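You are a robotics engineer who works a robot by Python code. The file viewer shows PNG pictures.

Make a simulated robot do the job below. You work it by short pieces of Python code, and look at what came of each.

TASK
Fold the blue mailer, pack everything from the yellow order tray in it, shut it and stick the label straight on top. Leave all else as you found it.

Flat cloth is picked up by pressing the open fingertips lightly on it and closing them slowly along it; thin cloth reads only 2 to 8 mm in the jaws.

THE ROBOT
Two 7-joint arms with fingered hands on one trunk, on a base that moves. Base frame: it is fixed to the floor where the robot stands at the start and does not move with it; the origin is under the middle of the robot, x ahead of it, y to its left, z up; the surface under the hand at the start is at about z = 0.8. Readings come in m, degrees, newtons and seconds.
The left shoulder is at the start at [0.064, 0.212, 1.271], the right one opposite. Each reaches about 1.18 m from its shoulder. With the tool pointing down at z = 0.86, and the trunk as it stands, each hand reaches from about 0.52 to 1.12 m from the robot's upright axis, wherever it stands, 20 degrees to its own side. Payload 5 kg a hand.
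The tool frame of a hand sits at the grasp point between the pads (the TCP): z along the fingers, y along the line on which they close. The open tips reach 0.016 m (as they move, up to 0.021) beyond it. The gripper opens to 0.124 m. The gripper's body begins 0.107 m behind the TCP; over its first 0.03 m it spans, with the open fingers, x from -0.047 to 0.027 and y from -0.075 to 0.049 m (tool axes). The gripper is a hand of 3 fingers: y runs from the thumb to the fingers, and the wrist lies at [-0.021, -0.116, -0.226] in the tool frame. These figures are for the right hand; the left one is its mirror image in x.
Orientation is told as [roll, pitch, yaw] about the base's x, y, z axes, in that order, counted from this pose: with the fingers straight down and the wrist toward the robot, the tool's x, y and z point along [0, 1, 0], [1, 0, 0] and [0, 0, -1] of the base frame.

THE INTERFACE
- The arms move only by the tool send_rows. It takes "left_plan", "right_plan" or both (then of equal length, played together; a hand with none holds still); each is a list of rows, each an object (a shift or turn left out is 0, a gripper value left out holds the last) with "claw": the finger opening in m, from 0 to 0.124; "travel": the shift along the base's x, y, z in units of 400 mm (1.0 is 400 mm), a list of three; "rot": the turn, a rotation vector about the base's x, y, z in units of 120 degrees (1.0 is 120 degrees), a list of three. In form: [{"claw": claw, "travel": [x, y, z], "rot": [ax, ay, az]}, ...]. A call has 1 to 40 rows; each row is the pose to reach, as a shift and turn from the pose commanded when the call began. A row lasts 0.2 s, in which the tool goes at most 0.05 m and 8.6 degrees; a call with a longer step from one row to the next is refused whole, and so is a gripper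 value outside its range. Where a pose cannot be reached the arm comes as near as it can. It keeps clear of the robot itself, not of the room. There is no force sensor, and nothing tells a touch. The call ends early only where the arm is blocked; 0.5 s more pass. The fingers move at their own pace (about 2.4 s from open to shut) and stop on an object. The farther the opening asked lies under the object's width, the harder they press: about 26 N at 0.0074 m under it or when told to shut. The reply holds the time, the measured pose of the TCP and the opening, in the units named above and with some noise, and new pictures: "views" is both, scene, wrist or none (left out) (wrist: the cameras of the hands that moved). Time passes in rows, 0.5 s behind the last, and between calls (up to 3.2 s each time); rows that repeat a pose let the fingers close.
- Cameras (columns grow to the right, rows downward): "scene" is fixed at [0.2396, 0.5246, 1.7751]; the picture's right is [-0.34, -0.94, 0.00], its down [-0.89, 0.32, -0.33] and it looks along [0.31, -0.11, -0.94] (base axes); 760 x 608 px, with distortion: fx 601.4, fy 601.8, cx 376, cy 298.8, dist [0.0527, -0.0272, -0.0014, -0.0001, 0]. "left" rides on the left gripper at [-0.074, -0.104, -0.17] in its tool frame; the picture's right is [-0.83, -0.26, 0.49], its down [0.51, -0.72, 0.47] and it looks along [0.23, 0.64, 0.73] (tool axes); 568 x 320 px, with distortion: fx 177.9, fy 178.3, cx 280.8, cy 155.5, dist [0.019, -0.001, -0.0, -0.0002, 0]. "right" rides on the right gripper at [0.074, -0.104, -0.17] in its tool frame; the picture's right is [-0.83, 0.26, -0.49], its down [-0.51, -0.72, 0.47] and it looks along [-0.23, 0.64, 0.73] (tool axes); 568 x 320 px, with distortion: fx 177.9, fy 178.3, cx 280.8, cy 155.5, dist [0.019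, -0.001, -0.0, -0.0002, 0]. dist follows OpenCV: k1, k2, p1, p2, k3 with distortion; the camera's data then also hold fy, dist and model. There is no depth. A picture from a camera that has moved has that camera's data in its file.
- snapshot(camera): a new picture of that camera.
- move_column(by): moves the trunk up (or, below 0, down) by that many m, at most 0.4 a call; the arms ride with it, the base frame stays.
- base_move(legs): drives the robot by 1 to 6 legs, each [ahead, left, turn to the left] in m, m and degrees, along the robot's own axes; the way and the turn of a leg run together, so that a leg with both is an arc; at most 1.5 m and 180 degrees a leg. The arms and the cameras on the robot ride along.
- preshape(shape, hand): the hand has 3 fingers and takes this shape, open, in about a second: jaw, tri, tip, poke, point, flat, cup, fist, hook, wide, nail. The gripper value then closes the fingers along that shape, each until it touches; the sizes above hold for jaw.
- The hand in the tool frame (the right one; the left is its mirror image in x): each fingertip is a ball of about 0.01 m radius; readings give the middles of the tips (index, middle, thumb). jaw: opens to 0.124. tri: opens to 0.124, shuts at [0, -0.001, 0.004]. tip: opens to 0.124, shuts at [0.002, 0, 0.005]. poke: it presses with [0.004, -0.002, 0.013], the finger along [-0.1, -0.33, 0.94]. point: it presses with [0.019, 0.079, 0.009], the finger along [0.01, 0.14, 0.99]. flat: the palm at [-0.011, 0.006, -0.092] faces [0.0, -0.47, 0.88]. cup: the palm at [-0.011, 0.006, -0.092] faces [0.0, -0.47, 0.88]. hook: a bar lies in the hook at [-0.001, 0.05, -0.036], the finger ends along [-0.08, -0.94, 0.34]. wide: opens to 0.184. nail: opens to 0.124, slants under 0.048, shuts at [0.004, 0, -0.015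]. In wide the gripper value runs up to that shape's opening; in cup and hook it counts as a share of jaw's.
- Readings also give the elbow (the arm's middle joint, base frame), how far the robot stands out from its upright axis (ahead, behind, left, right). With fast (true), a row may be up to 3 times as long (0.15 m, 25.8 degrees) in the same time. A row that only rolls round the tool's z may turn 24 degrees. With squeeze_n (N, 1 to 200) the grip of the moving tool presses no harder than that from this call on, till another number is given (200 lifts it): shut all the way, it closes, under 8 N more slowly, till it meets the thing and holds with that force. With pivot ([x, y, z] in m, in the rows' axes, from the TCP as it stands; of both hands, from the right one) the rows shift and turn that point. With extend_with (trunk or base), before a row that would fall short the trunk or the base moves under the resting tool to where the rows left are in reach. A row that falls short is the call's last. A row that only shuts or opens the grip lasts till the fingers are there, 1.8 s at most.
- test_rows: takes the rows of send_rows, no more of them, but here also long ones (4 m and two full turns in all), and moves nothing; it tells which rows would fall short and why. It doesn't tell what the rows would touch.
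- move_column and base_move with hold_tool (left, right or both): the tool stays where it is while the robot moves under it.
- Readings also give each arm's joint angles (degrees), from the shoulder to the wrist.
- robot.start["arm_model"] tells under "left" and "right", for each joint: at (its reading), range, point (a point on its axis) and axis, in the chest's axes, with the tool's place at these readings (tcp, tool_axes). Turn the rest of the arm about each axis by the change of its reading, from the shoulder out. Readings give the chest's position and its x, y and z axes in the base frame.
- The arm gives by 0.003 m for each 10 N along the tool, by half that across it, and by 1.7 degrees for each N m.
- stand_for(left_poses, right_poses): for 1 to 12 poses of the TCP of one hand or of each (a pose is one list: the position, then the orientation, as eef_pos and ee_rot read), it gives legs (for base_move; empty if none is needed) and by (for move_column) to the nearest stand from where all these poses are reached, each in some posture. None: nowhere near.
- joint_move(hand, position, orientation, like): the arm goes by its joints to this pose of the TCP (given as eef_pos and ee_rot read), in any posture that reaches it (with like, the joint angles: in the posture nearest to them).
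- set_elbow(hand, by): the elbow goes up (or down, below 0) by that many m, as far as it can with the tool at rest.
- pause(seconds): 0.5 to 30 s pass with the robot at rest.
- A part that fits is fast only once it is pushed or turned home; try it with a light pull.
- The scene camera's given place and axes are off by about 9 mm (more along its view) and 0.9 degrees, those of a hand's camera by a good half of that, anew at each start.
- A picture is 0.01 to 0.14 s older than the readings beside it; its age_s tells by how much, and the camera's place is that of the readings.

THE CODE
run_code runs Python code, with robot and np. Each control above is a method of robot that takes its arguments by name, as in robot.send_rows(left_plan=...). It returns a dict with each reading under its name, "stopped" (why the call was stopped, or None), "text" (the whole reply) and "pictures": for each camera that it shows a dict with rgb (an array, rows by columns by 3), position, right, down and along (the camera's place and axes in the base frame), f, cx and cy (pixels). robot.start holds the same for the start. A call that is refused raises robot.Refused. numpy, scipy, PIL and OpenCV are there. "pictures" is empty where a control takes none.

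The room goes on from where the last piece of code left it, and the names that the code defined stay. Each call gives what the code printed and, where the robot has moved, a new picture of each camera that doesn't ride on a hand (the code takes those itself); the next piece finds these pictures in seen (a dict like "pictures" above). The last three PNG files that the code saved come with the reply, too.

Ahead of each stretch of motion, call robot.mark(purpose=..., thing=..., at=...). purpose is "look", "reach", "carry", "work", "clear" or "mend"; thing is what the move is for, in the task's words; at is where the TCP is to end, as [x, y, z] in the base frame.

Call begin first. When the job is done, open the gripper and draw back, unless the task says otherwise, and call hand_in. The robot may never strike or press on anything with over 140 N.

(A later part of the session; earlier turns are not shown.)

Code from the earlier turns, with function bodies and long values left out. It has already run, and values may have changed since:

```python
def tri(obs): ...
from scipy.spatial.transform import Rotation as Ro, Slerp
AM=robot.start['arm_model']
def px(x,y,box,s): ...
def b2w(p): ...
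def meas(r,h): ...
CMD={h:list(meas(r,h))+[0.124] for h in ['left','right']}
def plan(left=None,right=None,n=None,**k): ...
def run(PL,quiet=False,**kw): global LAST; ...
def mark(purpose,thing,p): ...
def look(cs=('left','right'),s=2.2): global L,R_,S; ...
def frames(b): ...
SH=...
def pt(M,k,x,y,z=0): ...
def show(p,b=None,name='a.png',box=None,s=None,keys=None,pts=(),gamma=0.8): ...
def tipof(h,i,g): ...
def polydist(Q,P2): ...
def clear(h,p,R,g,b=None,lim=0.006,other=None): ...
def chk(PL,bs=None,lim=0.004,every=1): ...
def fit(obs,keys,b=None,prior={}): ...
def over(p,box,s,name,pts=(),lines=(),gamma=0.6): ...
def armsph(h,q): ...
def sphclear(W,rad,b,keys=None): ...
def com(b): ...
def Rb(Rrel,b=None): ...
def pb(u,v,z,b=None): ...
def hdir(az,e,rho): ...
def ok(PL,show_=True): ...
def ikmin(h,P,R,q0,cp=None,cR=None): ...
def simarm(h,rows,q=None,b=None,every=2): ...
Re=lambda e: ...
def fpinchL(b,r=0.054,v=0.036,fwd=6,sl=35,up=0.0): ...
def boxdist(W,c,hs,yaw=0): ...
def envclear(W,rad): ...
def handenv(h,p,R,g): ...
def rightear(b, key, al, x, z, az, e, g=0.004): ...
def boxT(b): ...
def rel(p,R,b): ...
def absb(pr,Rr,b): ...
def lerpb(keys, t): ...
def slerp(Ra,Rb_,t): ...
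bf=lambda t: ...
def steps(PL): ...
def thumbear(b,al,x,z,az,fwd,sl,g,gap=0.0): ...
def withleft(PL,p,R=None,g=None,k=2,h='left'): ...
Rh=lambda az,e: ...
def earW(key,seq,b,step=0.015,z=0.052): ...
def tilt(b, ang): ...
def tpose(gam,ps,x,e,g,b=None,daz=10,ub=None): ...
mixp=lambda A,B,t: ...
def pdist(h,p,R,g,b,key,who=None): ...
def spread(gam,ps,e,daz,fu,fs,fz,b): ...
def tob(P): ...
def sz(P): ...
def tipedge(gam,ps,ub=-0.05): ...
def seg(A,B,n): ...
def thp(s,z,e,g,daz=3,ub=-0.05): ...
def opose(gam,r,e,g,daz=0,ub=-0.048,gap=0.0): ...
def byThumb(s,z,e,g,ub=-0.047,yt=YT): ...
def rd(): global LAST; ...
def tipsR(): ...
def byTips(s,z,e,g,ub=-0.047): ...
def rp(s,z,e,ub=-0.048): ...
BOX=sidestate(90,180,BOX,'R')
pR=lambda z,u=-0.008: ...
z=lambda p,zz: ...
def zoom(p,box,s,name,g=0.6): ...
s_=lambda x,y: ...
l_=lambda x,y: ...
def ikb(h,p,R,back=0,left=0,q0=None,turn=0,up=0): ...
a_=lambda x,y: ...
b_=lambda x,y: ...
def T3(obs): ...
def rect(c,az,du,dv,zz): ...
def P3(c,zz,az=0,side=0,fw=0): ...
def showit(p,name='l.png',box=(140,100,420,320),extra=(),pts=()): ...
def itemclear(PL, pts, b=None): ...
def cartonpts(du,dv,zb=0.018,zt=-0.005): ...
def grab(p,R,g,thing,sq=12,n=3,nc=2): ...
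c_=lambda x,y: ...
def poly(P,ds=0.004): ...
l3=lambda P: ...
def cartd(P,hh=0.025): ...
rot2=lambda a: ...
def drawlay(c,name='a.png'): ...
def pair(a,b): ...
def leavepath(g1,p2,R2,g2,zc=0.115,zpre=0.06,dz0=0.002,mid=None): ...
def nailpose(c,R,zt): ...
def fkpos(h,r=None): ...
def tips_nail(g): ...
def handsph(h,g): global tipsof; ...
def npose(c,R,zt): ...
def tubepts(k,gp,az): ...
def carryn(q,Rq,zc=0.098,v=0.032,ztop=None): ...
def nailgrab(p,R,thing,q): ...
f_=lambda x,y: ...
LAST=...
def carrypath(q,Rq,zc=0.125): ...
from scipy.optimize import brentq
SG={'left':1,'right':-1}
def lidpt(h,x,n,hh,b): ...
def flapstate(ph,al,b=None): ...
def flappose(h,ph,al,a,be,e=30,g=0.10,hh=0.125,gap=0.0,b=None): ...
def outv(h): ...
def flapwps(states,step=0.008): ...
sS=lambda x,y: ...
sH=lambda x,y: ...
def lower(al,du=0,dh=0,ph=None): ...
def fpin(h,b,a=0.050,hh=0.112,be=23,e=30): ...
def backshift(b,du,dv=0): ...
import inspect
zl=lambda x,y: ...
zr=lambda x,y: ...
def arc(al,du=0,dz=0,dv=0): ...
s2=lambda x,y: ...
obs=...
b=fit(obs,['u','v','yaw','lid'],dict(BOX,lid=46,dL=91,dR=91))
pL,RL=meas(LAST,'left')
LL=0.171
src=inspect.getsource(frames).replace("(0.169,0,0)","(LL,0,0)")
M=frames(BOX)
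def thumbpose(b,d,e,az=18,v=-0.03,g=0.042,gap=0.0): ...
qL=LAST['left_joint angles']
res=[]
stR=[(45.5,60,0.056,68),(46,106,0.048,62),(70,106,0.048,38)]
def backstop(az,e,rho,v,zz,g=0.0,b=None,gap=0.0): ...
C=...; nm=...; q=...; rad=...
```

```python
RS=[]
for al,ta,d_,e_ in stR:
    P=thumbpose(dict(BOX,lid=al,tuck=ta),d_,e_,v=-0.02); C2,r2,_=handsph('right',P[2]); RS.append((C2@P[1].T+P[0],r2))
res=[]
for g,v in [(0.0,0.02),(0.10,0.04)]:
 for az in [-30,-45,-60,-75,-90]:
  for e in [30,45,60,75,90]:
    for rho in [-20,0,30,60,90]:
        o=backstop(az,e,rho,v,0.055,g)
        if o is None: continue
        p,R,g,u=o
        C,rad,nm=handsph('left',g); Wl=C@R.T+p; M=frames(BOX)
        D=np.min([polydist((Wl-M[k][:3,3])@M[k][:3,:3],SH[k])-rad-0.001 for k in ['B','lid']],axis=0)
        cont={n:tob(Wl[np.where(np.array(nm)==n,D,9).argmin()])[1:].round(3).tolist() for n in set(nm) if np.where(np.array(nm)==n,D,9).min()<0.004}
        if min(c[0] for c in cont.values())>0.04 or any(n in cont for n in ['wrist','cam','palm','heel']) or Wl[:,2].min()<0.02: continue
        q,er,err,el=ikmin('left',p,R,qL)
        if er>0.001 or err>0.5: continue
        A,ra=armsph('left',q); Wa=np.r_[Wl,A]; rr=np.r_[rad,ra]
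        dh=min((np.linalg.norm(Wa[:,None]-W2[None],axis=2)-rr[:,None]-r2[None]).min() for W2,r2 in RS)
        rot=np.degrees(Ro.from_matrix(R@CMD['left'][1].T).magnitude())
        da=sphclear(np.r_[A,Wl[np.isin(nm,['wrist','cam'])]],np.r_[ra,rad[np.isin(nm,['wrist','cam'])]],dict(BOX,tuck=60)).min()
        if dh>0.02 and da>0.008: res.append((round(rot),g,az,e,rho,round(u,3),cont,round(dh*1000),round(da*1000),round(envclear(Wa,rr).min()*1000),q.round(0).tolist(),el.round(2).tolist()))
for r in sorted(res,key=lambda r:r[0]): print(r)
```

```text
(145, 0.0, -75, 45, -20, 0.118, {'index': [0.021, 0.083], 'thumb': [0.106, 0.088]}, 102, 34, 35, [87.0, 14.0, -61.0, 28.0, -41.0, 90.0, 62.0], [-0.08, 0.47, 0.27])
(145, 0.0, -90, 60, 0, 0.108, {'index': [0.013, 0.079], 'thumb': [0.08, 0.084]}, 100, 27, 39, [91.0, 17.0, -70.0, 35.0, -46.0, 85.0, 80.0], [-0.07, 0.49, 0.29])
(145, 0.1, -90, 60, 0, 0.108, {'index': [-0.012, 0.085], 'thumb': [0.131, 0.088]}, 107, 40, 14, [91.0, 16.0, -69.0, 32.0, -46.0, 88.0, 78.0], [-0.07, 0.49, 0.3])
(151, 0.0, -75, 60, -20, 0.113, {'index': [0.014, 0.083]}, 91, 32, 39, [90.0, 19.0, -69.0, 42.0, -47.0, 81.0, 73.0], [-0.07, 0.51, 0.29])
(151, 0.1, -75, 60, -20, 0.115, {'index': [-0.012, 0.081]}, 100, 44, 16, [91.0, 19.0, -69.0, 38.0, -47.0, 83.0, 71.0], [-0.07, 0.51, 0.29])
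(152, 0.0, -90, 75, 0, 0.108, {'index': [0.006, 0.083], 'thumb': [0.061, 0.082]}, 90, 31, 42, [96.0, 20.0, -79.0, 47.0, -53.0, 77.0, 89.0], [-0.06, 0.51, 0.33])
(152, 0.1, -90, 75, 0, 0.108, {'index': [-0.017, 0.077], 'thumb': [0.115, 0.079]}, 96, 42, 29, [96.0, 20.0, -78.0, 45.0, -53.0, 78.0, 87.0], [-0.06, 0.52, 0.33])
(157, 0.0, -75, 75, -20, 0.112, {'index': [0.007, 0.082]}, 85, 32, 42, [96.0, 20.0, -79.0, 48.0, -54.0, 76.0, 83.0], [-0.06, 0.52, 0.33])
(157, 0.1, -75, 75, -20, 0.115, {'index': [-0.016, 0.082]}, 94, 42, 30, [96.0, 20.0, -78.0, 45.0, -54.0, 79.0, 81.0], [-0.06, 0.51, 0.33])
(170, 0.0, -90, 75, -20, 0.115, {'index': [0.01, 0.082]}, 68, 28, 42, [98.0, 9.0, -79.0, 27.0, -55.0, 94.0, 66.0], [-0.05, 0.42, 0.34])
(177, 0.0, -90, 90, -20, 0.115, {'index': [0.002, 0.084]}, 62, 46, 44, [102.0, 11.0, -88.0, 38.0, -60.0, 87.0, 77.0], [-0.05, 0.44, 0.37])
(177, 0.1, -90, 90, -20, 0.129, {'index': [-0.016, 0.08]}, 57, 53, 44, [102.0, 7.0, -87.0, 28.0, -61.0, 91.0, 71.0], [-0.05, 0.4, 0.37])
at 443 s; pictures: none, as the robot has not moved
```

```python
def thumbpose(h,b,d,e,az=18,v=0.03,g=0.042,gap=0.0,rho=0):
    R=Rb(hdir(-SG[h]*az,e,rho),b); M=frames(b); c=pt(M,'tuck',d,v,-(0.0125+gap))
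    return c-R@tipof(h,2,g),R,g
def backstop(h,az,e,rho,v,zz,g=0.0,b=None,gap=0.0):
    b=BOX if b is None else b; R=Rb(hdir(az,e,rho),b)
    pose=lambda u:pb(u,v,zz,b)-R@np.array([0,0,0.004])
    f=lambda u:min(pdist(h,pose(u),R,g,b,k)[0] for k in ['B','lid'])-gap
    us=np.arange(0.22,0.08,-0.004); i=next((i for i,u in enumerate(us) if f(u)<0),None)
    if not i: return None
    u=brentq(f,us[i],us[i-1]); return pose(u),R,g,u
pR,RR=meas(LAST,'right')
print([(ta,round(pdist('right',pR,RR,0,dict(BOX,tuck=ta),'tuck')[0]*1000)) for ta in range(50,80,5)])
for az in [0,10,20]:
  q=LAST['left_joint angles']
  for al,ta,d,e in [(45.5,0,0.066,75),(45.5,60,0.056,68),(46,106,0.048,62),(70,106,0.048,38)]:
    bb=dict(BOX,lid=al,tuck=ta); P=thumbpose('left',bb,d,e,az,0.02); q,er,err,el=ikmin('left',P[0],P[1],q)
    print(az,al,ta,tob(P[0]).round(3),q.round(0),round(er,4),el.round(2),clear('left',*P,bb,0.02,CMD['right'] if ta<=60 else None))
RS=[]
for al,ta,d_,e_ in stR:
    P=thumbpose('left',dict(BOX,lid=al,tuck=ta),d_,e_,10,0.02); C2,r2,_=handsph('left',P[2]); RS.append((C2@P[1].T+P[0],r2))
res=[]; h='right'; qR=LAST['right_joint angles']
for g,v in [(0.0,-0.01),(0.10,-0.02)]:
 for az in [30,45,60,75,90]:
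  for e in [30,45,60,75,90]:
    for rho in [20,0,-30,-60,-90]:
        o=backstop(h,az,e,rho,v,0.055,g)
        if o is None: continue
        p,R,g,u=o
        C,rad,nm=handsph(h,g); Wl=C@R.T+p; M=frames(BOX)
        D=np.min([polydist((Wl-M[k][:3,3])@M[k][:3,:3],SH[k])-rad-0.001 for k in ['B','lid']],axis=0)
        cont={n:tob(Wl[np.where(np.array(nm)==n,D,9).argmin()])[1:].round(3).tolist() for n in set(nm) if np.where(np.array(nm)==n,D,9).min()<0.004}
        if max(c[0] for c in cont.values())<-0.04 or any(n in cont for n in ['wrist','cam','palm','heel']) or Wl[:,2].min()<0.02: continue
        q,er,err,el=ikmin(h,p,R,qR)
        if er>0.001 or err>0.5: continue
        A,ra=armsph(h,q); Wa=np.r_[Wl,A]; rr=np.r_[rad,ra]
        dh=min((np.linalg.norm(Wa[:,None]-W2[None],axis=2)-rr[:,None]-r2[None]).min() for W2,r2 in RS)
        rot=np.degrees(Ro.from_matrix(R@CMD[h][1].T).magnitude())
        da=sphclear(np.r_[A,Wl[np.isin(nm,['wrist','cam'])]],np.r_[ra,rad[np.isin(nm,['wrist','cam'])]],dict(BOX,tuck=60)).min()
        if dh>0.02 and da>0.008: res.append((round(rot),g,az,e,rho,round(u,3),cont,round(dh*1000),round(da*1000),round(envclear(Wa,rr).min()*1000),q.round(0).tolist(),el.round(2).tolist()))
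for r in sorted(res,key=lambda r:r[0]): print(r)
```

```text
[(50, 14), (55, 9), (60, 4), (65, 0), (70, -4), (75, -7)]
0 45.5 0 [-0.041  0.02   0.269] [ 74.  37. -44. 126.  33. -86.  44.] 0.0 [-0.16  0.67  0.24] {'tuck': ('thumb', 0)}
0 45.5 60 [-0.062  0.02   0.215] [ 65.  41. -46. 131.  21. -76.  47.] 0.0 [-0.21  0.71  0.2 ] {'lid': ('middle', 8), 'tuck': ('thumb', 0)}
0 46 106 [-0.041  0.02   0.183] [ 59.  41. -47. 128.  11. -67.  49.] 0.0 [-0.23  0.71  0.17] {'lid': ('middle', -2), 'tuck': ('thumb', 0)}
0 70 106 [-0.071  0.02   0.121] [ 31.  37. -36. 127. -32. -37.  62.] 0.0 [-0.4   0.71  0.08] {'F': ('thumb', 1), 'lid': ('middle', -2), 'tuck': ('thumb', 0)}
10 45.5 0 [-0.041  0.015  0.269] [ 74.  40. -43. 125.  41. -79.  35.] 0.0 [-0.16  0.69  0.24] {'tuck': ('thumb', 0)}
10 45.5 60 [-0.062  0.015  0.215] [ 63.  43. -43. 129.  30. -68.  38.] 0.0 [-0.22  0.72  0.2 ] {'lid': ('middle', 9), 'tuck': ('thumb', 0)}
10 46 106 [-0.042  0.015  0.183] [ 58.  43. -43. 127.  21. -58.  38.] 0.0 [-0.24  0.72  0.18] {'lid': ('index', -3), 'tuck': ('thumb', 0)}
10 70 106 [-0.072  0.017  0.121] [ 26.  33. -26. 125.  -4. -23.  34.] 0.0 [-0.43  0.7   0.06] {'F': ('thumb', 1), 'lid': ('index', -2), 'tuck': ('thumb', 0)}
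20 45.5 0 [-0.042  0.01   0.269] [ 73.  40. -41. 123.  49. -74.  24.] 0.0 [-0.17  0.69  0.24] {'tuck': ('thumb', 0)}
20 45.5 60 [-0.064  0.01   0.215] [ 62.  44. -39. 127.  41. -62.  25.] 0.0 [-0.23  0.73  0.2 ] {'lid': ('middle', 9), 'tuck': ('thumb', 0)}
20 46 106 [-0.043  0.011  0.183] [ 56.  43. -39. 124.  35. -51.  23.] 0.0 [-0.25  0.73  0.17] {'lid': ('index', -6), 'tuck': ('thumb', 1)}
20 70 106 [-0.072  0.014  0.121] [ 30.  39. -27. 122.  21. -15.  16.] 0.0 [-0.4   0.73  0.09] {'F': ('thumb', 1), 'lid': ('index', -3), 'tuck': ('thumb', 1)}
(69, 0.0, 90, 45, -90, 0.136, {'thumb': [-0.039, 0.087]}, 70, 20, 33, [59.0, 26.0, -40.0, 92.0, 29.0, -49.0, 73.0], [-0.35, -0.19, 0.12])
(73, 0.0, 90, 60, -90, 0.133, {'thumb': [-0.027, 0.088]}, 30, 12, 36, [60.0, 19.0, -36.0, 92.0, 21.0, -67.0, 64.0], [-0.32, -0.14, 0.11])
(73, 0.1, 90, 60, -90, 0.167, {'thumb': [-0.034, 0.082]}, 62, 39, 36, [62.0, 18.0, -34.0, 88.0, 23.0, -65.0, 60.0], [-0.31, -0.14, 0.12])
(102, 0.0, 90, 75, -60, 0.13, {'thumb': [-0.034, 0.087]}, 24, 24, 42, [65.0, 22.0, -40.0, 89.0, 33.0, -63.0, 31.0], [-0.3, -0.16, 0.14])
(127, 0.0, 30, 90, 20, 0.122, {'thumb': [-0.032, 0.086]}, 22, 23, 44, [68.0, 16.0, -37.0, 84.0, 36.0, -74.0, 2.0], [-0.27, -0.12, 0.15])
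(135, 0.0, 60, 90, 0, 0.118, {'thumb': [-0.036, 0.086]}, 44, 28, 44, [67.0, 14.0, -33.0, 83.0, 41.0, -76.0, -11.0], [-0.27, -0.11, 0.14])
(135, 0.0, 90, 90, -30, 0.118, {'thumb': [-0.036, 0.086]}, 44, 28, 44, [67.0, 14.0, -33.0, 83.0, 41.0, -76.0, -11.0], [-0.27, -0.11, 0.14])
(139, 0.0, 45, 90, 20, 0.116, {'thumb': [-0.037, 0.086]}, 54, 28, 44, [67.0, 13.0, -30.0, 81.0, 43.0, -78.0, -18.0], [-0.26, -0.1, 0.14])
(140, 0.0, 90, 45, 0, 0.11, {'index': [-0.01, 0.08], 'thumb': [-0.094, 0.082]}, 111, 69, 37, [69.0, 30.0, -51.0, 70.0, -48.0, 46.0, 94.0], [-0.31, -0.22, 0.18])
(147, 0.0, 75, 45, 20, 0.118, {'index': [-0.011, 0.083], 'thumb': [-0.096, 0.088]}, 98, 64, 37, [69.0, 31.0, -51.0, 74.0, -51.0, 41.0, 84.0], [-0.32, -0.23, 0.18])
(147, 0.0, 90, 60, 0, 0.108, {'index': [-0.003, 0.079], 'thumb': [-0.07, 0.084]}, 98, 56, 39, [81.0, 34.0, -67.0, 74.0, -57.0, 40.0, 111.0], [-0.28, -0.25, 0.25])
(147, 0.1, 90, 60, 0, 0.108, {'index': [0.032, 0.085], 'thumb': [-0.111, 0.088]}, 100, 66, 14, [80.0, 35.0, -67.0, 75.0, -57.0, 41.0, 110.0], [-0.28, -0.26, 0.25])
(148, 0.0, 75, 90, 0, 0.111, {'thumb': [-0.039, 0.086]}, 75, 25, 44, [67.0, 10.0, -26.0, 79.0, 46.0, -82.0, -31.0], [-0.26, -0.08, 0.14])
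(151, 0.0, 90, 30, 20, 0.115, {'index': [-0.026, 0.085]}, 122, 81, 17, [68.0, 21.0, -41.0, 53.0, -41.0, 71.0, 64.0], [-0.28, -0.16, 0.16])
(152, 0.0, 60, 90, 20, 0.108, {'index': [0.001, 0.055], 'thumb': [-0.037, 0.081]}, 80, 23, 44, [67.0, 9.0, -24.0, 77.0, 47.0, -84.0, -37.0], [-0.26, -0.07, 0.14])
(152, 0.0, 75, 60, 20, 0.113, {'index': [-0.004, 0.083]}, 88, 56, 39, [81.0, 35.0, -69.0, 77.0, -60.0, 38.0, 105.0], [-0.28, -0.26, 0.26])
(152, 0.1, 75, 60, 20, 0.115, {'index': [0.032, 0.081]}, 92, 66, 16, [81.0, 36.0, -68.0, 77.0, -60.0, 38.0, 104.0], [-0.28, -0.27, 0.26])
(153, 0.0, 90, 75, 0, 0.108, {'index': [0.004, 0.083], 'thumb': [-0.051, 0.082]}, 90, 43, 42, [62.0, 5.0, -11.0, 75.0, 56.0, -84.0, -57.0], [-0.27, -0.04, 0.11])
(153, 0.1, 90, 75, 0, 0.108, {'index': [0.037, 0.077], 'thumb': [-0.095, 0.079]}, 92, 50, 29, [62.0, 5.0, -11.0, 76.0, 57.0, -85.0, -57.0], [-0.28, -0.05, 0.11])
(158, 0.0, 90, 45, 20, 0.114, {'index': [-0.015, 0.083]}, 106, 79, 36, [74.0, 26.0, -52.0, 61.0, -48.0, 62.0, 76.0], [-0.27, -0.2, 0.2])
(159, 0.0, 75, 75, 20, 0.112, {'index': [0.003, 0.082]}, 85, 43, 42, [63.0, 5.0, -12.0, 75.0, 57.0, -84.0, -62.0], [-0.27, -0.05, 0.12])
(159, 0.1, 75, 75, 20, 0.115, {'index': [0.036, 0.082]}, 91, 51, 30, [63.0, 6.0, -11.0, 76.0, 57.0, -85.0, -63.0], [-0.27, -0.05, 0.12])
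(161, 0.0, 90, 90, 0, 0.108, {'index': [0.01, 0.078]}, 81, 20, 44, [68.0, 6.0, -20.0, 73.0, 49.0, -89.0, -49.0], [-0.24, -0.05, 0.15])
(161, 0.1, 90, 90, 0, 0.108, {'index': [0.043, 0.08]}, 85, 27, 44, [67.0, 7.0, -20.0, 74.0, 49.0, -90.0, -49.0], [-0.25, -0.06, 0.14])
(164, 0.0, 90, 60, 20, 0.114, {'index': [-0.008, 0.083]}, 95, 80, 39, [83.0, 29.0, -64.0, 64.0, -55.0, 58.0, 90.0], [-0.25, -0.22, 0.25])
(164, 0.1, 90, 60, 20, 0.128, {'index': [0.026, 0.081]}, 109, 93, 16, [83.0, 28.0, -63.0, 61.0, -54.0, 60.0, 88.0], [-0.24, -0.22, 0.25])
(165, 0.0, 75, 90, 20, 0.11, {'index': [0.01, 0.078]}, 83, 20, 44, [69.0, 5.0, -19.0, 70.0, 49.0, -92.0, -55.0], [-0.24, -0.04, 0.15])
(165, 0.1, 75, 90, 20, 0.114, {'index': [0.042, 0.08]}, 89, 27, 44, [69.0, 5.0, -18.0, 70.0, 50.0, -92.0, -55.0], [-0.24, -0.05, 0.15])
(171, 0.0, 90, 75, 20, 0.115, {'index': [-0.0, 0.082]}, 88, 35, 42, [68.0, 1.0, -6.0, 64.0, 56.0, -96.0, -78.0], [-0.23, -0.02, 0.15])
(171, 0.1, 90, 75, 20, 0.129, {'index': [0.03, 0.082]}, 103, 46, 30, [70.0, 1.0, -5.0, 62.0, 56.0, -97.0, -80.0], [-0.23, -0.02, 0.16])
(178, 0.0, 90, 90, 20, 0.115, {'index': [0.008, 0.084]}, 85, 23, 44, [73.0, 1.0, -14.0, 61.0, 49.0, -99.0, -72.0], [-0.21, -0.02, 0.18])
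(178, 0.1, 90, 90, 20, 0.129, {'index': [0.036, 0.08]}, 99, 34, 44, [74.0, 1.0, -13.0, 59.0, 48.0, -99.0, -74.0], [-0.2, -0.02, 0.19])
at 443 s; pictures: none, as the robot has not moved
```

```python
h='left'; AZ=8; VT=0.015
p0,R0=meas(LAST,h); R0=CMD[h][1]; t0=tob(p0); print(t0)
P1=thumbpose(h,BOX,0.068,76,AZ,VT,0.042,0.008)
Rt=P1[1]
W=[(pb(t0[0],t0[1]-0.001,t0[2]),R0,0.021,0.02),
   (pb(t0[0]-0.055,t0[1]+0.002,t0[2]+0.012),R0,0.03,0.02),
   (pb(-0.125,0.135,0.185),slerp(R0,Rt,0.25),0.042),
   (pb(-0.125,0.10,0.265),slerp(R0,Rt,0.6),0.042),
   (pb(-0.075,0.04,0.295),slerp(R0,Rt,0.92),0.042),
   (P1[0],Rt,0.042,0.02)]
PL=plan(left=W); print(len(PL[h]),ok(PL)); chk(PL,lim=0.012); simarm(h,PL[h],every=3)
```

```text
[-0.0299497   0.11807597  0.1206    ]
every row is in reach
19 True
0 {'left': {'dL': ('index', -6), 'oL': ('middle', 9), 'sL': ('middle', 9), 'iL': ('middle', 9)}}
1 {'left': {'dL': ('index', 0), 'oL': ('middle', 11), 'sL': ('middle', 11)}}
2 {'left': {'dL': ('index', 3)}}
3 {'left': {'dL': ('index', 5)}}
4 {'left': {'dL': ('index', 11)}}
10 {'left': {'tuck': ('index', 7)}}
11 {'left': {'tuck': ('index', 6)}}
12 {'left': {'tuck': ('middle', 9)}}
17 {'left': {'tuck': ('thumb', 5)}}
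18 {'left': {'tuck': ('thumb', 8)}}
0 [0.136 0.289 0.118] [ 34  32 -26 122  -7 -61 114] 0.0 0.0 el [-0.37  0.68  0.07] env 44 box 202
3 [0.105 0.308 0.128] [ 31  34 -24 127  -7 -62 115] 0.0 0.0 el [-0.4   0.7   0.07] env 59 box 233
6 [0.069 0.337 0.166] [ 31  47 -23 134   3 -62 107] 0.0 0.0 el [-0.39  0.78  0.14] env 115 box 272
9 [0.052 0.334 0.221] [ 43  57 -27 138  19 -63  91] 0.0 0.0 el [-0.34  0.83  0.22] env 185 box 283
12 [0.046 0.304 0.27 ] [ 60  57 -34 137  34 -69  70] 0.0 0.0 el [-0.27  0.81  0.26] env 181 box 274
15 [0.061 0.246 0.293] [ 76  48 -44 131  42 -77  49] 0.0 0.0 el [-0.18  0.75  0.28] env 178 box 229
18 [0.084 0.198 0.276] [ 80  41 -50 124  42 -78  41] 0.0 0.0 el [-0.15  0.7   0.28] env 176 box 178
at 444 s; pictures: scene
```

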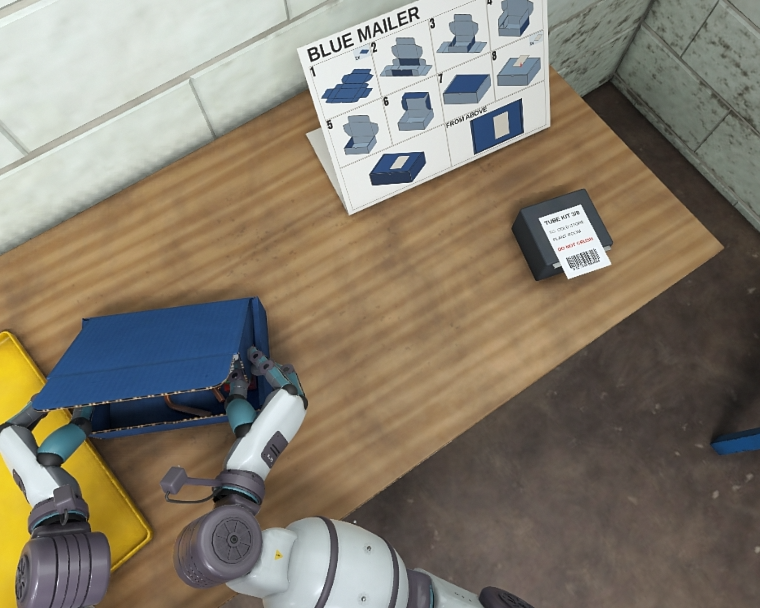

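```python
P1=thumbpose(h,BOX,0.068,76,AZ,VT,0.042,0.012)
W=[(pb(t0[0],t0[1]+0.001,t0[2]),R0,0.028,0.02),
   (pb(t0[0]-0.055,t0[1]+0.004,t0[2]+0.012),R0,0.034,0.02),
   (pb(-0.128,0.14,0.185),slerp(R0,Rt,0.25),0.042),
   (pb(-0.132,0.105,0.268),slerp(R0,Rt,0.6),0.042),
   (pb(-0.078,0.04,0.303),slerp(R0,Rt,0.92),0.042),
   (P1[0],Rt,0.042,0.02)]
PL=plan(left=W); n=len(PL[h])
pr=CMD['right']; PL['right']=[(pr[0]+0.004*min(1,(i+1)/2)*outv('right'),pr[1],0.0) for i in range(n)]
print(n,ok(PL)); chk({'left':PL['left']},lim=0.01)
mark('reach','blue mailer tuck flap',P1[0]); run(PL)
look(()); show(S,BOX,'a.png',(0,230,360,520)); show(L,BOX,'b.png'); show(R_,BOX,'c.png')
```

```text
every row is in reach
20 True
0 {'left': {'dL': ('index', -5), 'oL': ('middle', 8), 'sL': ('middle', 8), 'iL': ('middle', 8)}}
1 {'left': {'dL': ('index', 1)}}
2 {'left': {'dL': ('index', 6)}}
3 {'left': {'dL': ('index', 8)}}
18 {'left': {'tuck': ('thumb', 9)}}
["left joints allow a turn about the tool's z of: [220.0, -50.0]", "right joints allow a turn about the tool's z of: [90.0, -360.0]"]
t 448.2 stopped None
left pos [0.0851 0.1966 0.2777] err mm [-1.6  0.3 -0.7] rot err [ 0.1 -0.4 -0.1] w 0.0438 q [80.7, 41.4, -50.1, 124.1, 41.5, -78.3, 41.4] elbow [-0.14  0.7   0.28]
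   tips [[0.1058, 0.1722, 0.28], [0.1198, 0.1921, 0.2809], [0.0597, 0.2136, 0.266]]
right pos [0.0302 0.0775 0.1169] err mm [ 0.  -0.2 -0.1] rot err [-0.1  0.1 -0.1] w 0.0 q [34.0, 8.0, -39.4, 120.7, -51.1, -95.9, 127.8] elbow [-0.48 -0.02  0.  ]
   tips [[0.0416, 0.0698, 0.1257], [0.0249, 0.0701, 0.1017], [0.0361, 0.0869, 0.1204]]
at 448 s; pictures: scene, a.png, b.png, c.png
```

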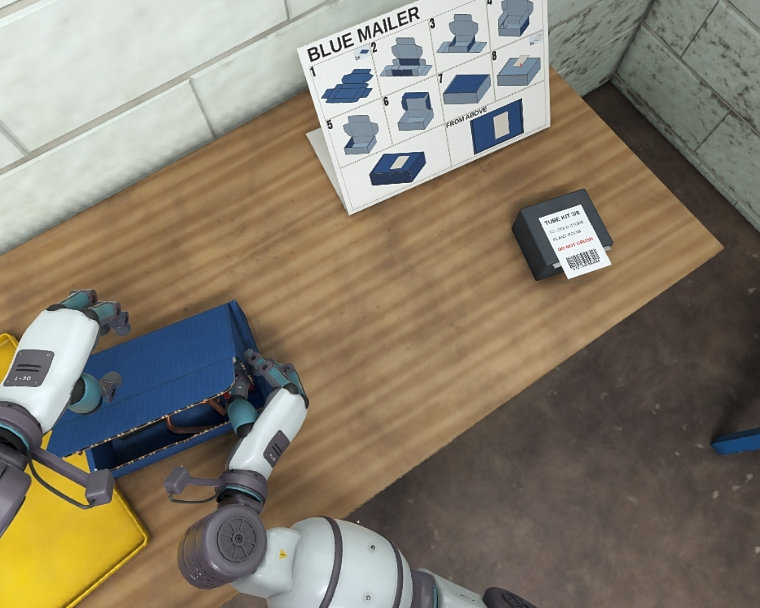

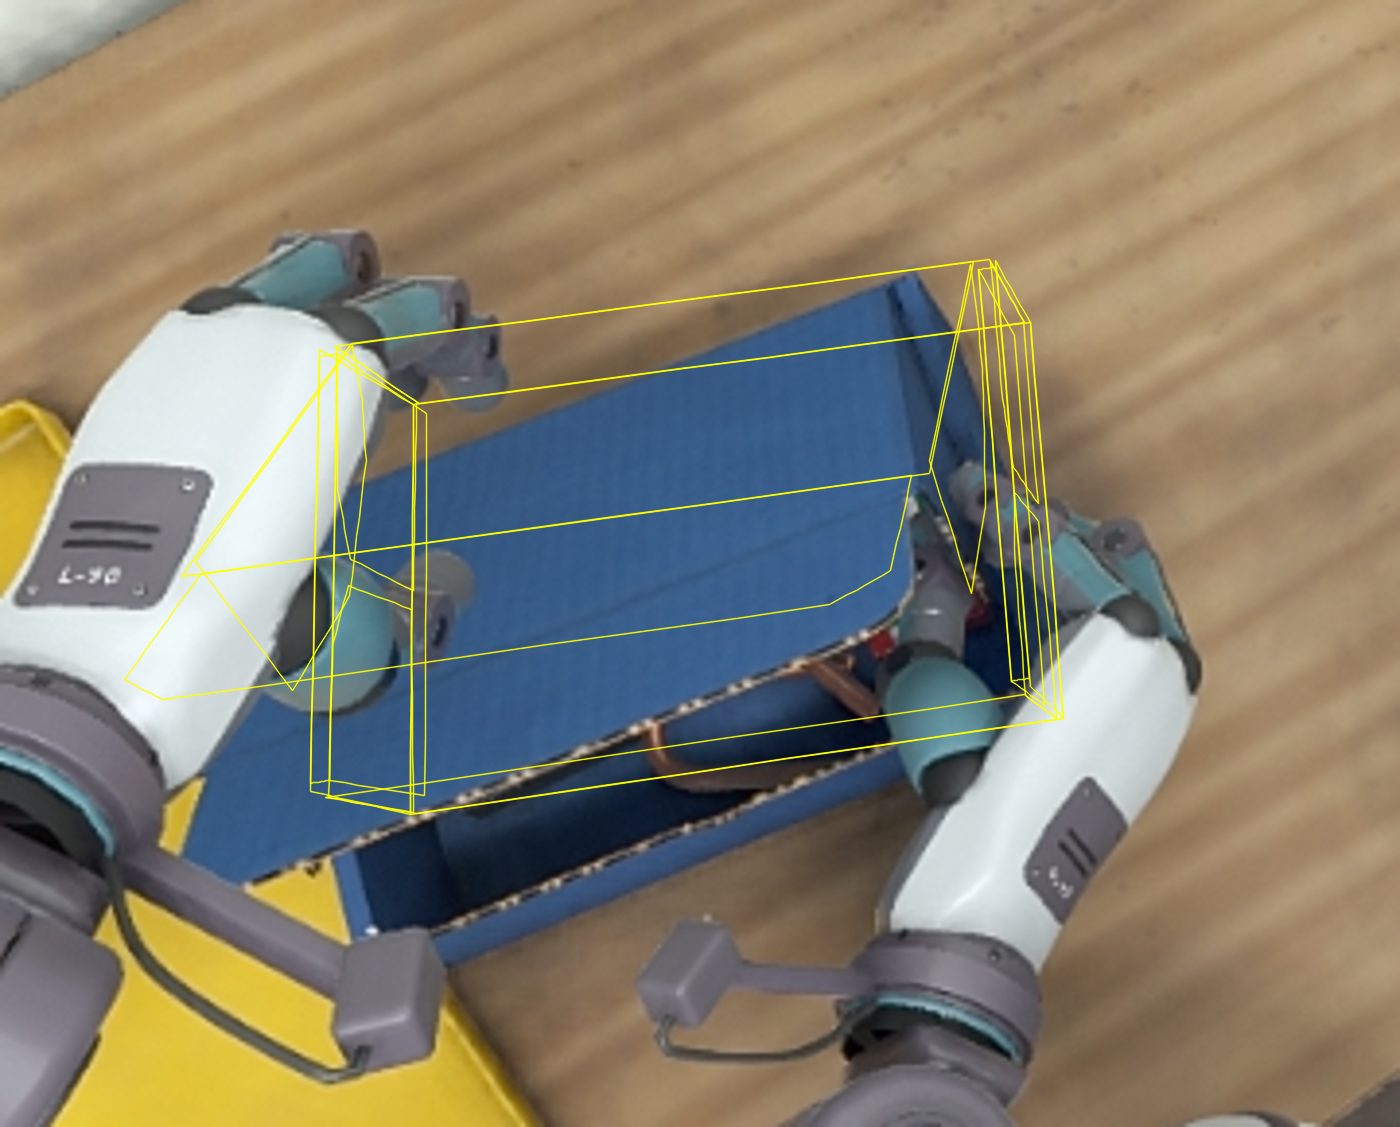

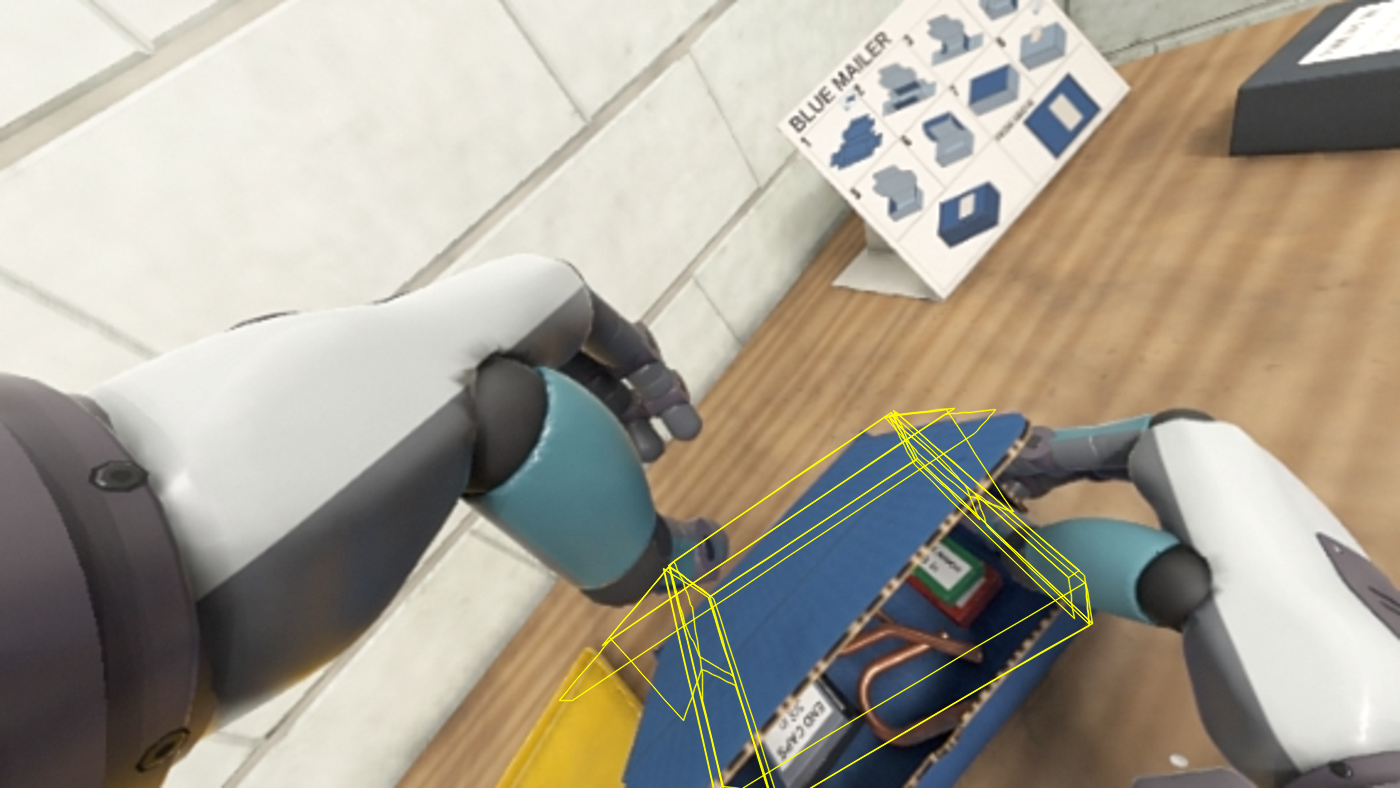

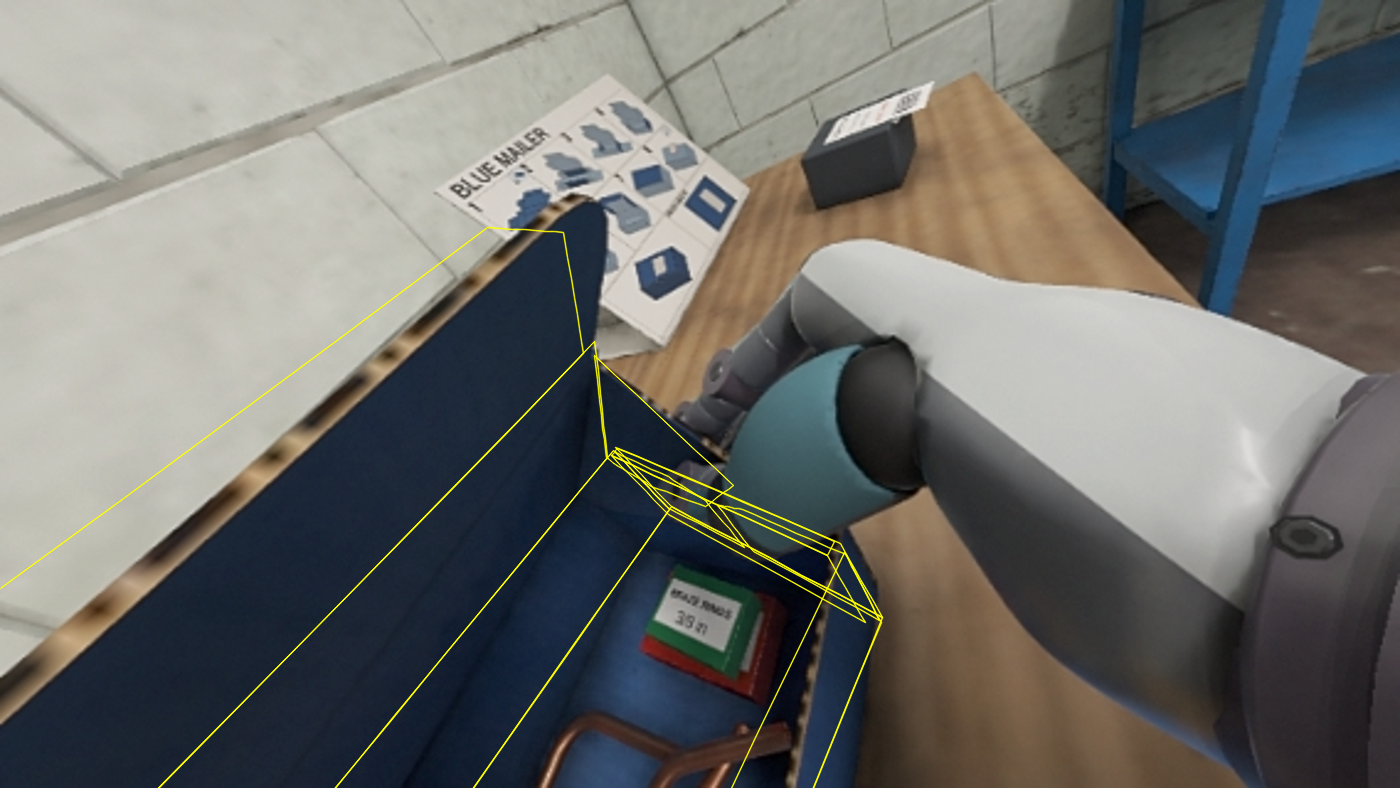

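```python
over(S,(0,380,200,608),6,'a.png',gamma=0.7); over(L,(220,140,480,320),5.4,'b.png',gamma=0.7); over(S,(150,280,310,440),8,'c.png',gamma=0.7)
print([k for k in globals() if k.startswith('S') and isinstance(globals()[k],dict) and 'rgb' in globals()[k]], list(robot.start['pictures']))
```

```text
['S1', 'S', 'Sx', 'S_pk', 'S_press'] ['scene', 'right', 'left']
at 448 s; pictures: a.png, b.png, c.png
```

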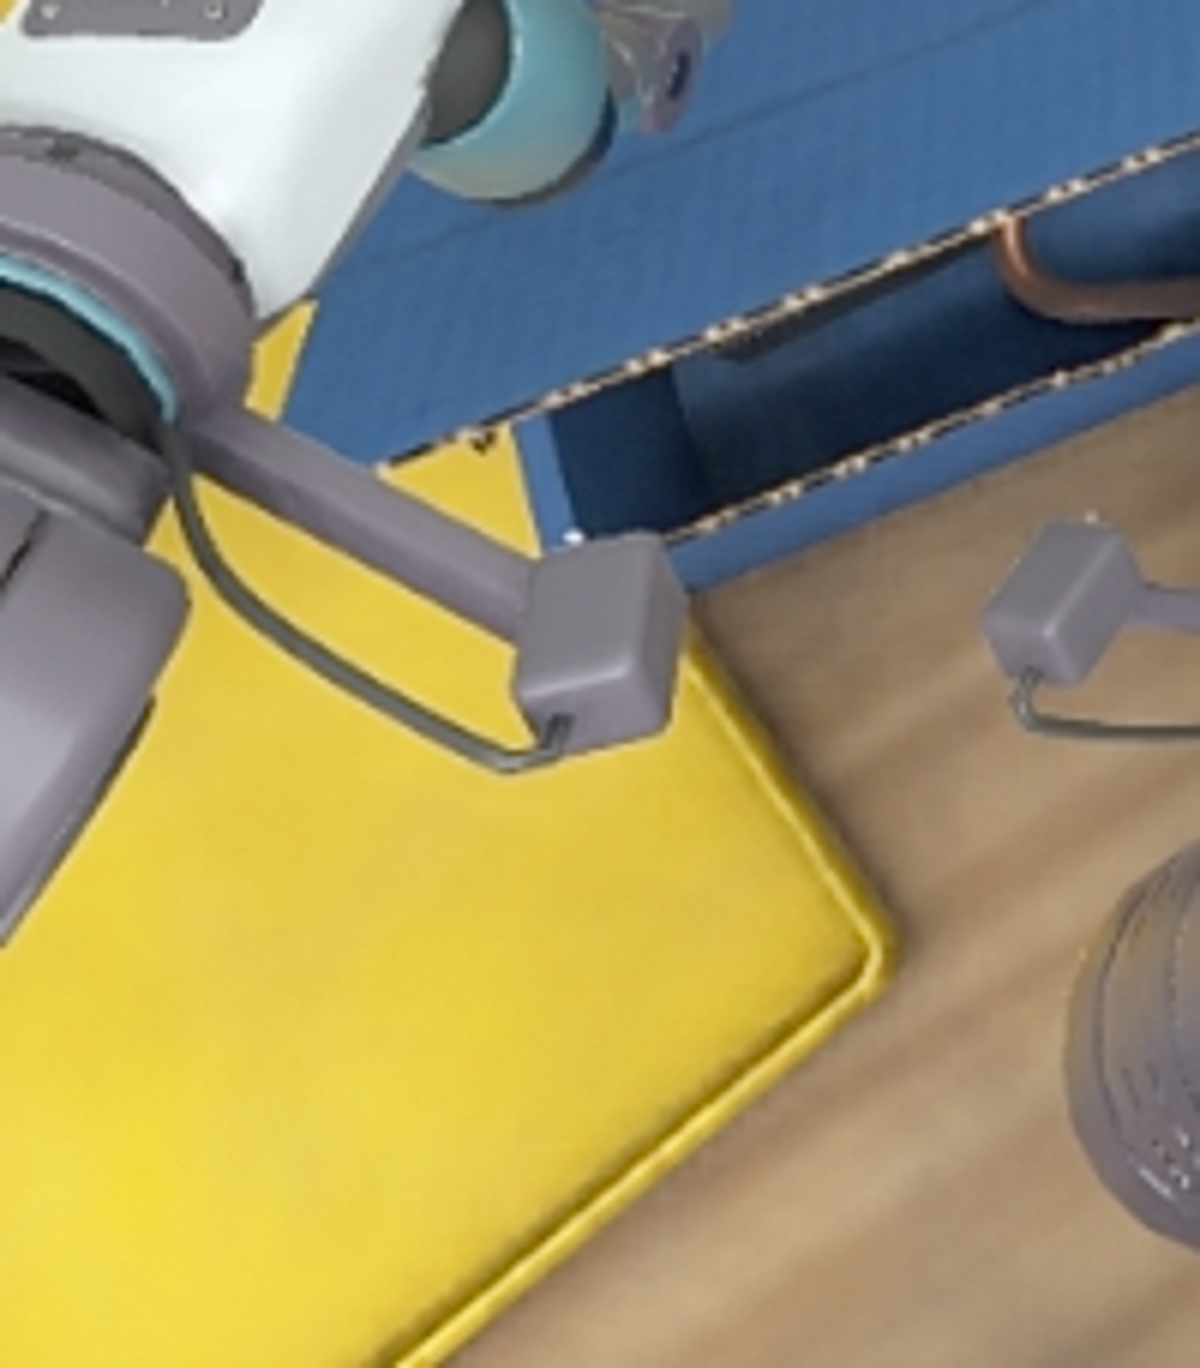

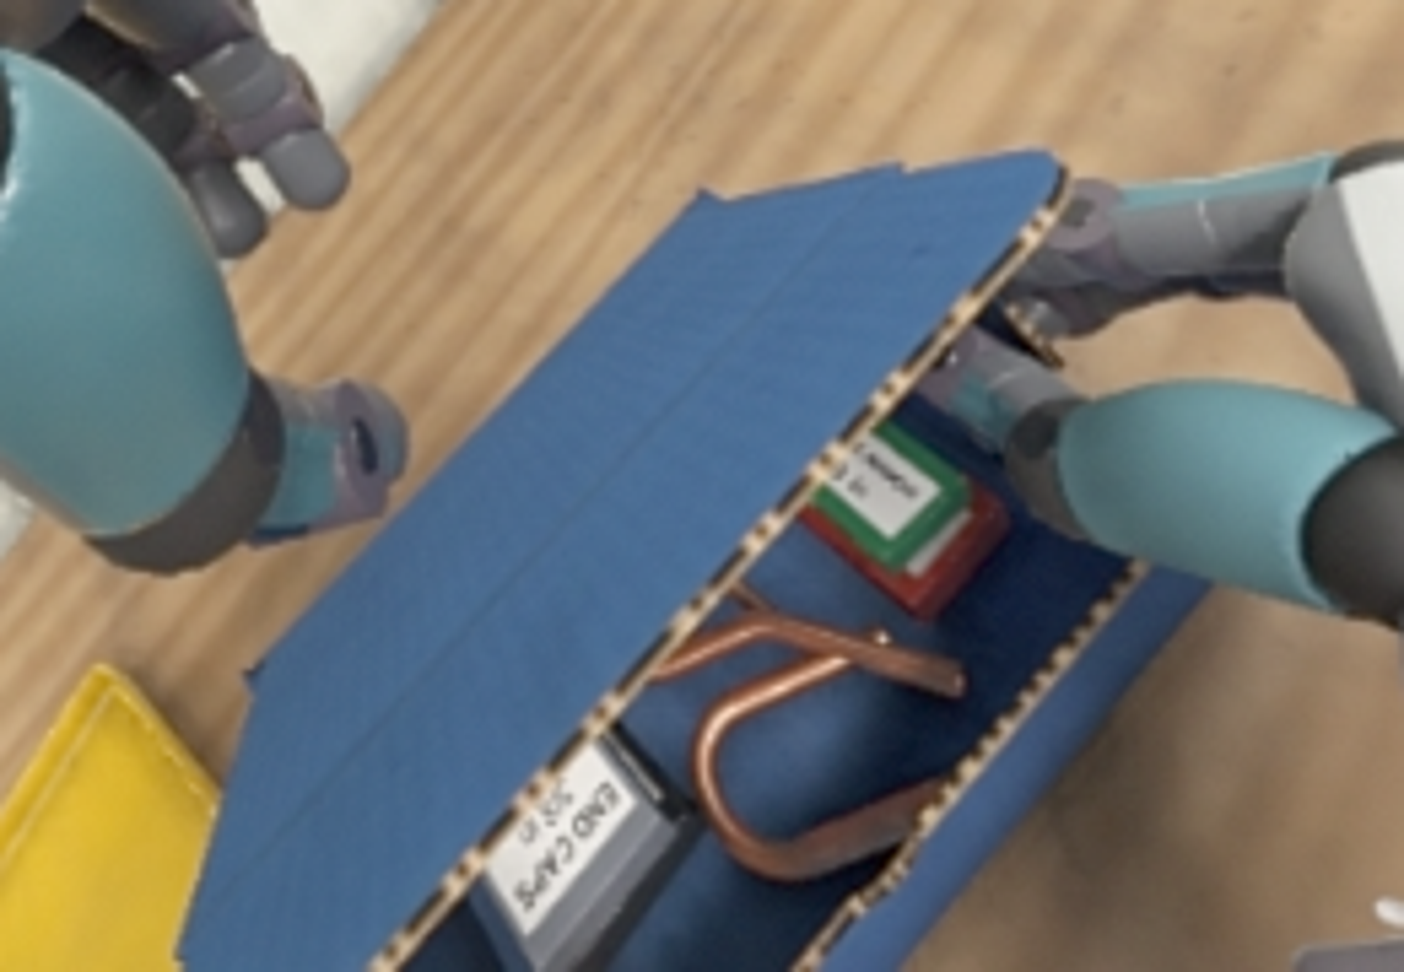

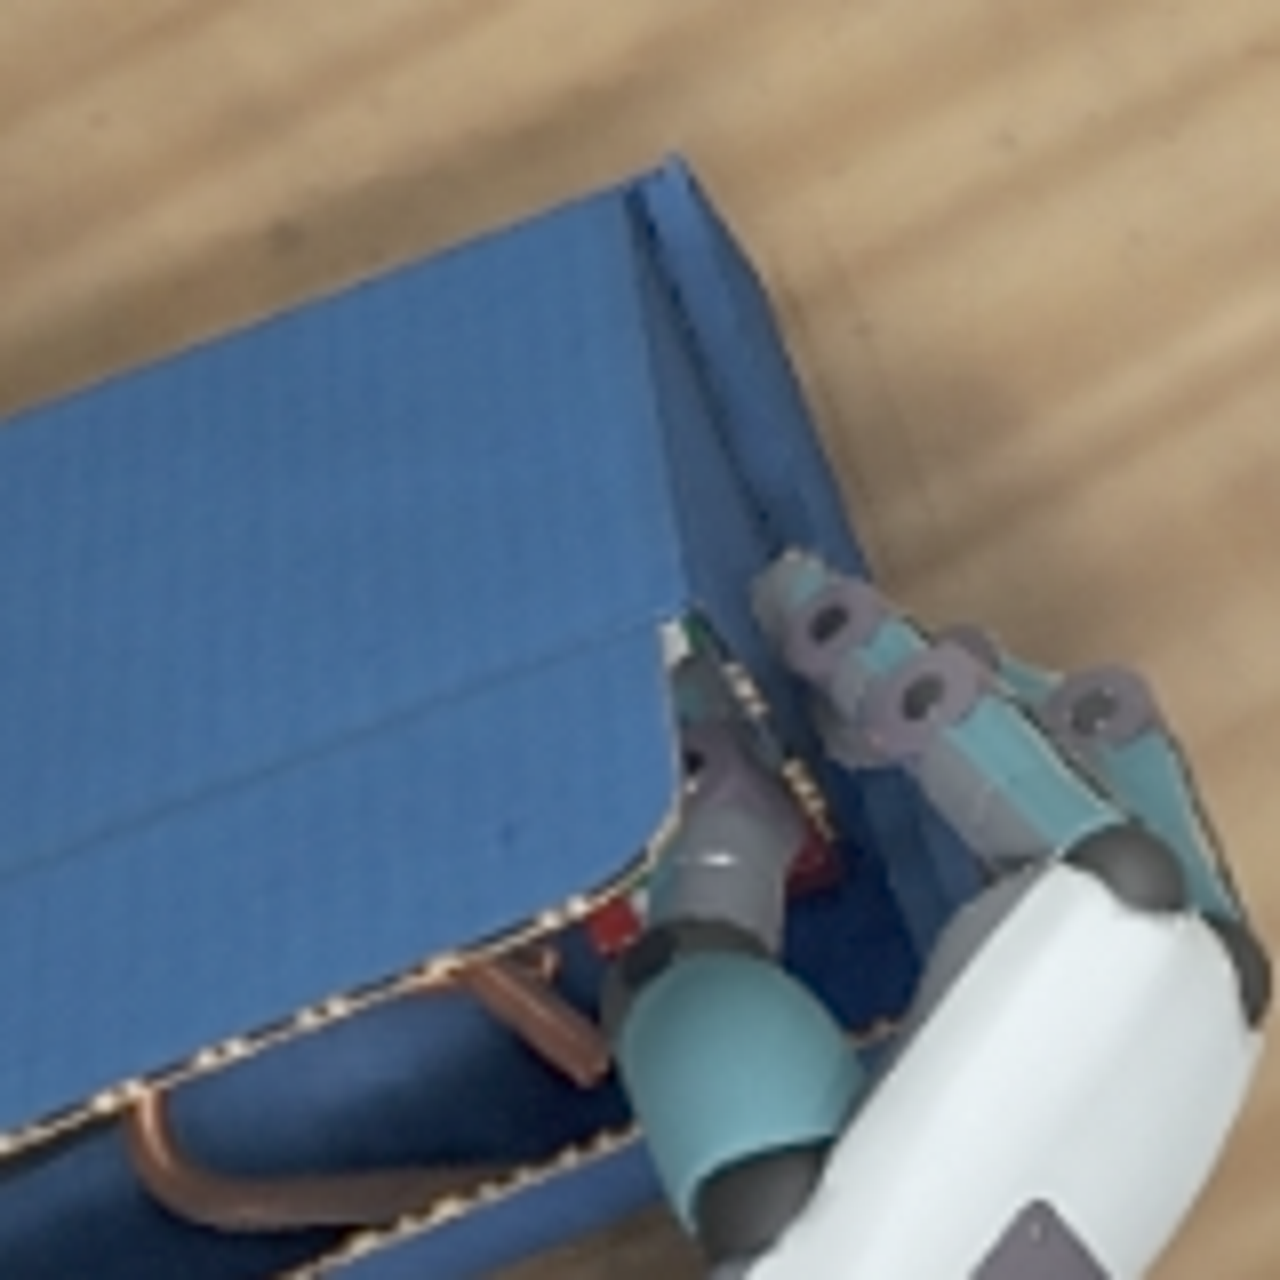

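```python
za=lambda x,y:px(x,y,(0,380,200,608),6); zb=lambda x,y:px(x,y,(220,140,480,320),5.4); zc=lambda x,y:px(x,y,(150,280,310,440),8)
obs=[(S,('lid',0.171,-0.123),zc(688,612)),(S,('oR',0.081,0.087),zc(676,153)),(S,('base',0.087,-0.132),zc(762,275)),(S,('lid',0.171,0.123),za(316,298)),
(S,('oL',0.081,0.087),za(545,556)),(S,('lid',0,-0.123),zc(622,190)),
(L,('oR',0.081,0.087),zb(700,189)),(L,('lid',0.171,-0.123),zb(902,164)),(L,('oL',0.081,-0.087),zb(247,672)),(L,('lid',0.171,0.123),zb(178,955)),
(R_,('lid',0.171,-0.123),sH(597,345)),(R_,('oR',0.081,-0.087),sH(843,527))]
b=fit(obs,['u','v','yaw','lid'],dict(BOX,yaw=-12)); b2=fit(obs,['u','v','yaw','lid','z','roll','pitch'],b); BOX.update(b)
show(S,BOX,'a.png',(0,260,330,520)); show(L,BOX,'b.png',(220,140,480,320))
for nm_,a,c in [('dogleg end',zc(592,1075),zb(958,682)),('U back end',zc(548,968),zb(884,638))]:
    print(nm_,tob(b2w(tri([S,L],[a,c]))).round(4) if False else '')
```

```text
{'u': 0.0873, 'v': 0.1931, 'yaw': -11.4, 'lid': 47.1} res [2.1 1.5 2.  3.  3.6 1.7 0.9 0.8 0.2 2.  4.6 2.3]
{'u': 0.0899, 'v': 0.1914, 'yaw': -11.8, 'lid': 46.1, 'z': 0.0018, 'roll': -0.5, 'pitch': 1.9} res [0.8 0.7 0.5 3.7 3.3 2.4 0.9 1.3 1.  0.6 2.5 1.4]
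dogleg end 
U back end 
at 448 s; pictures: a.png, b.png
```

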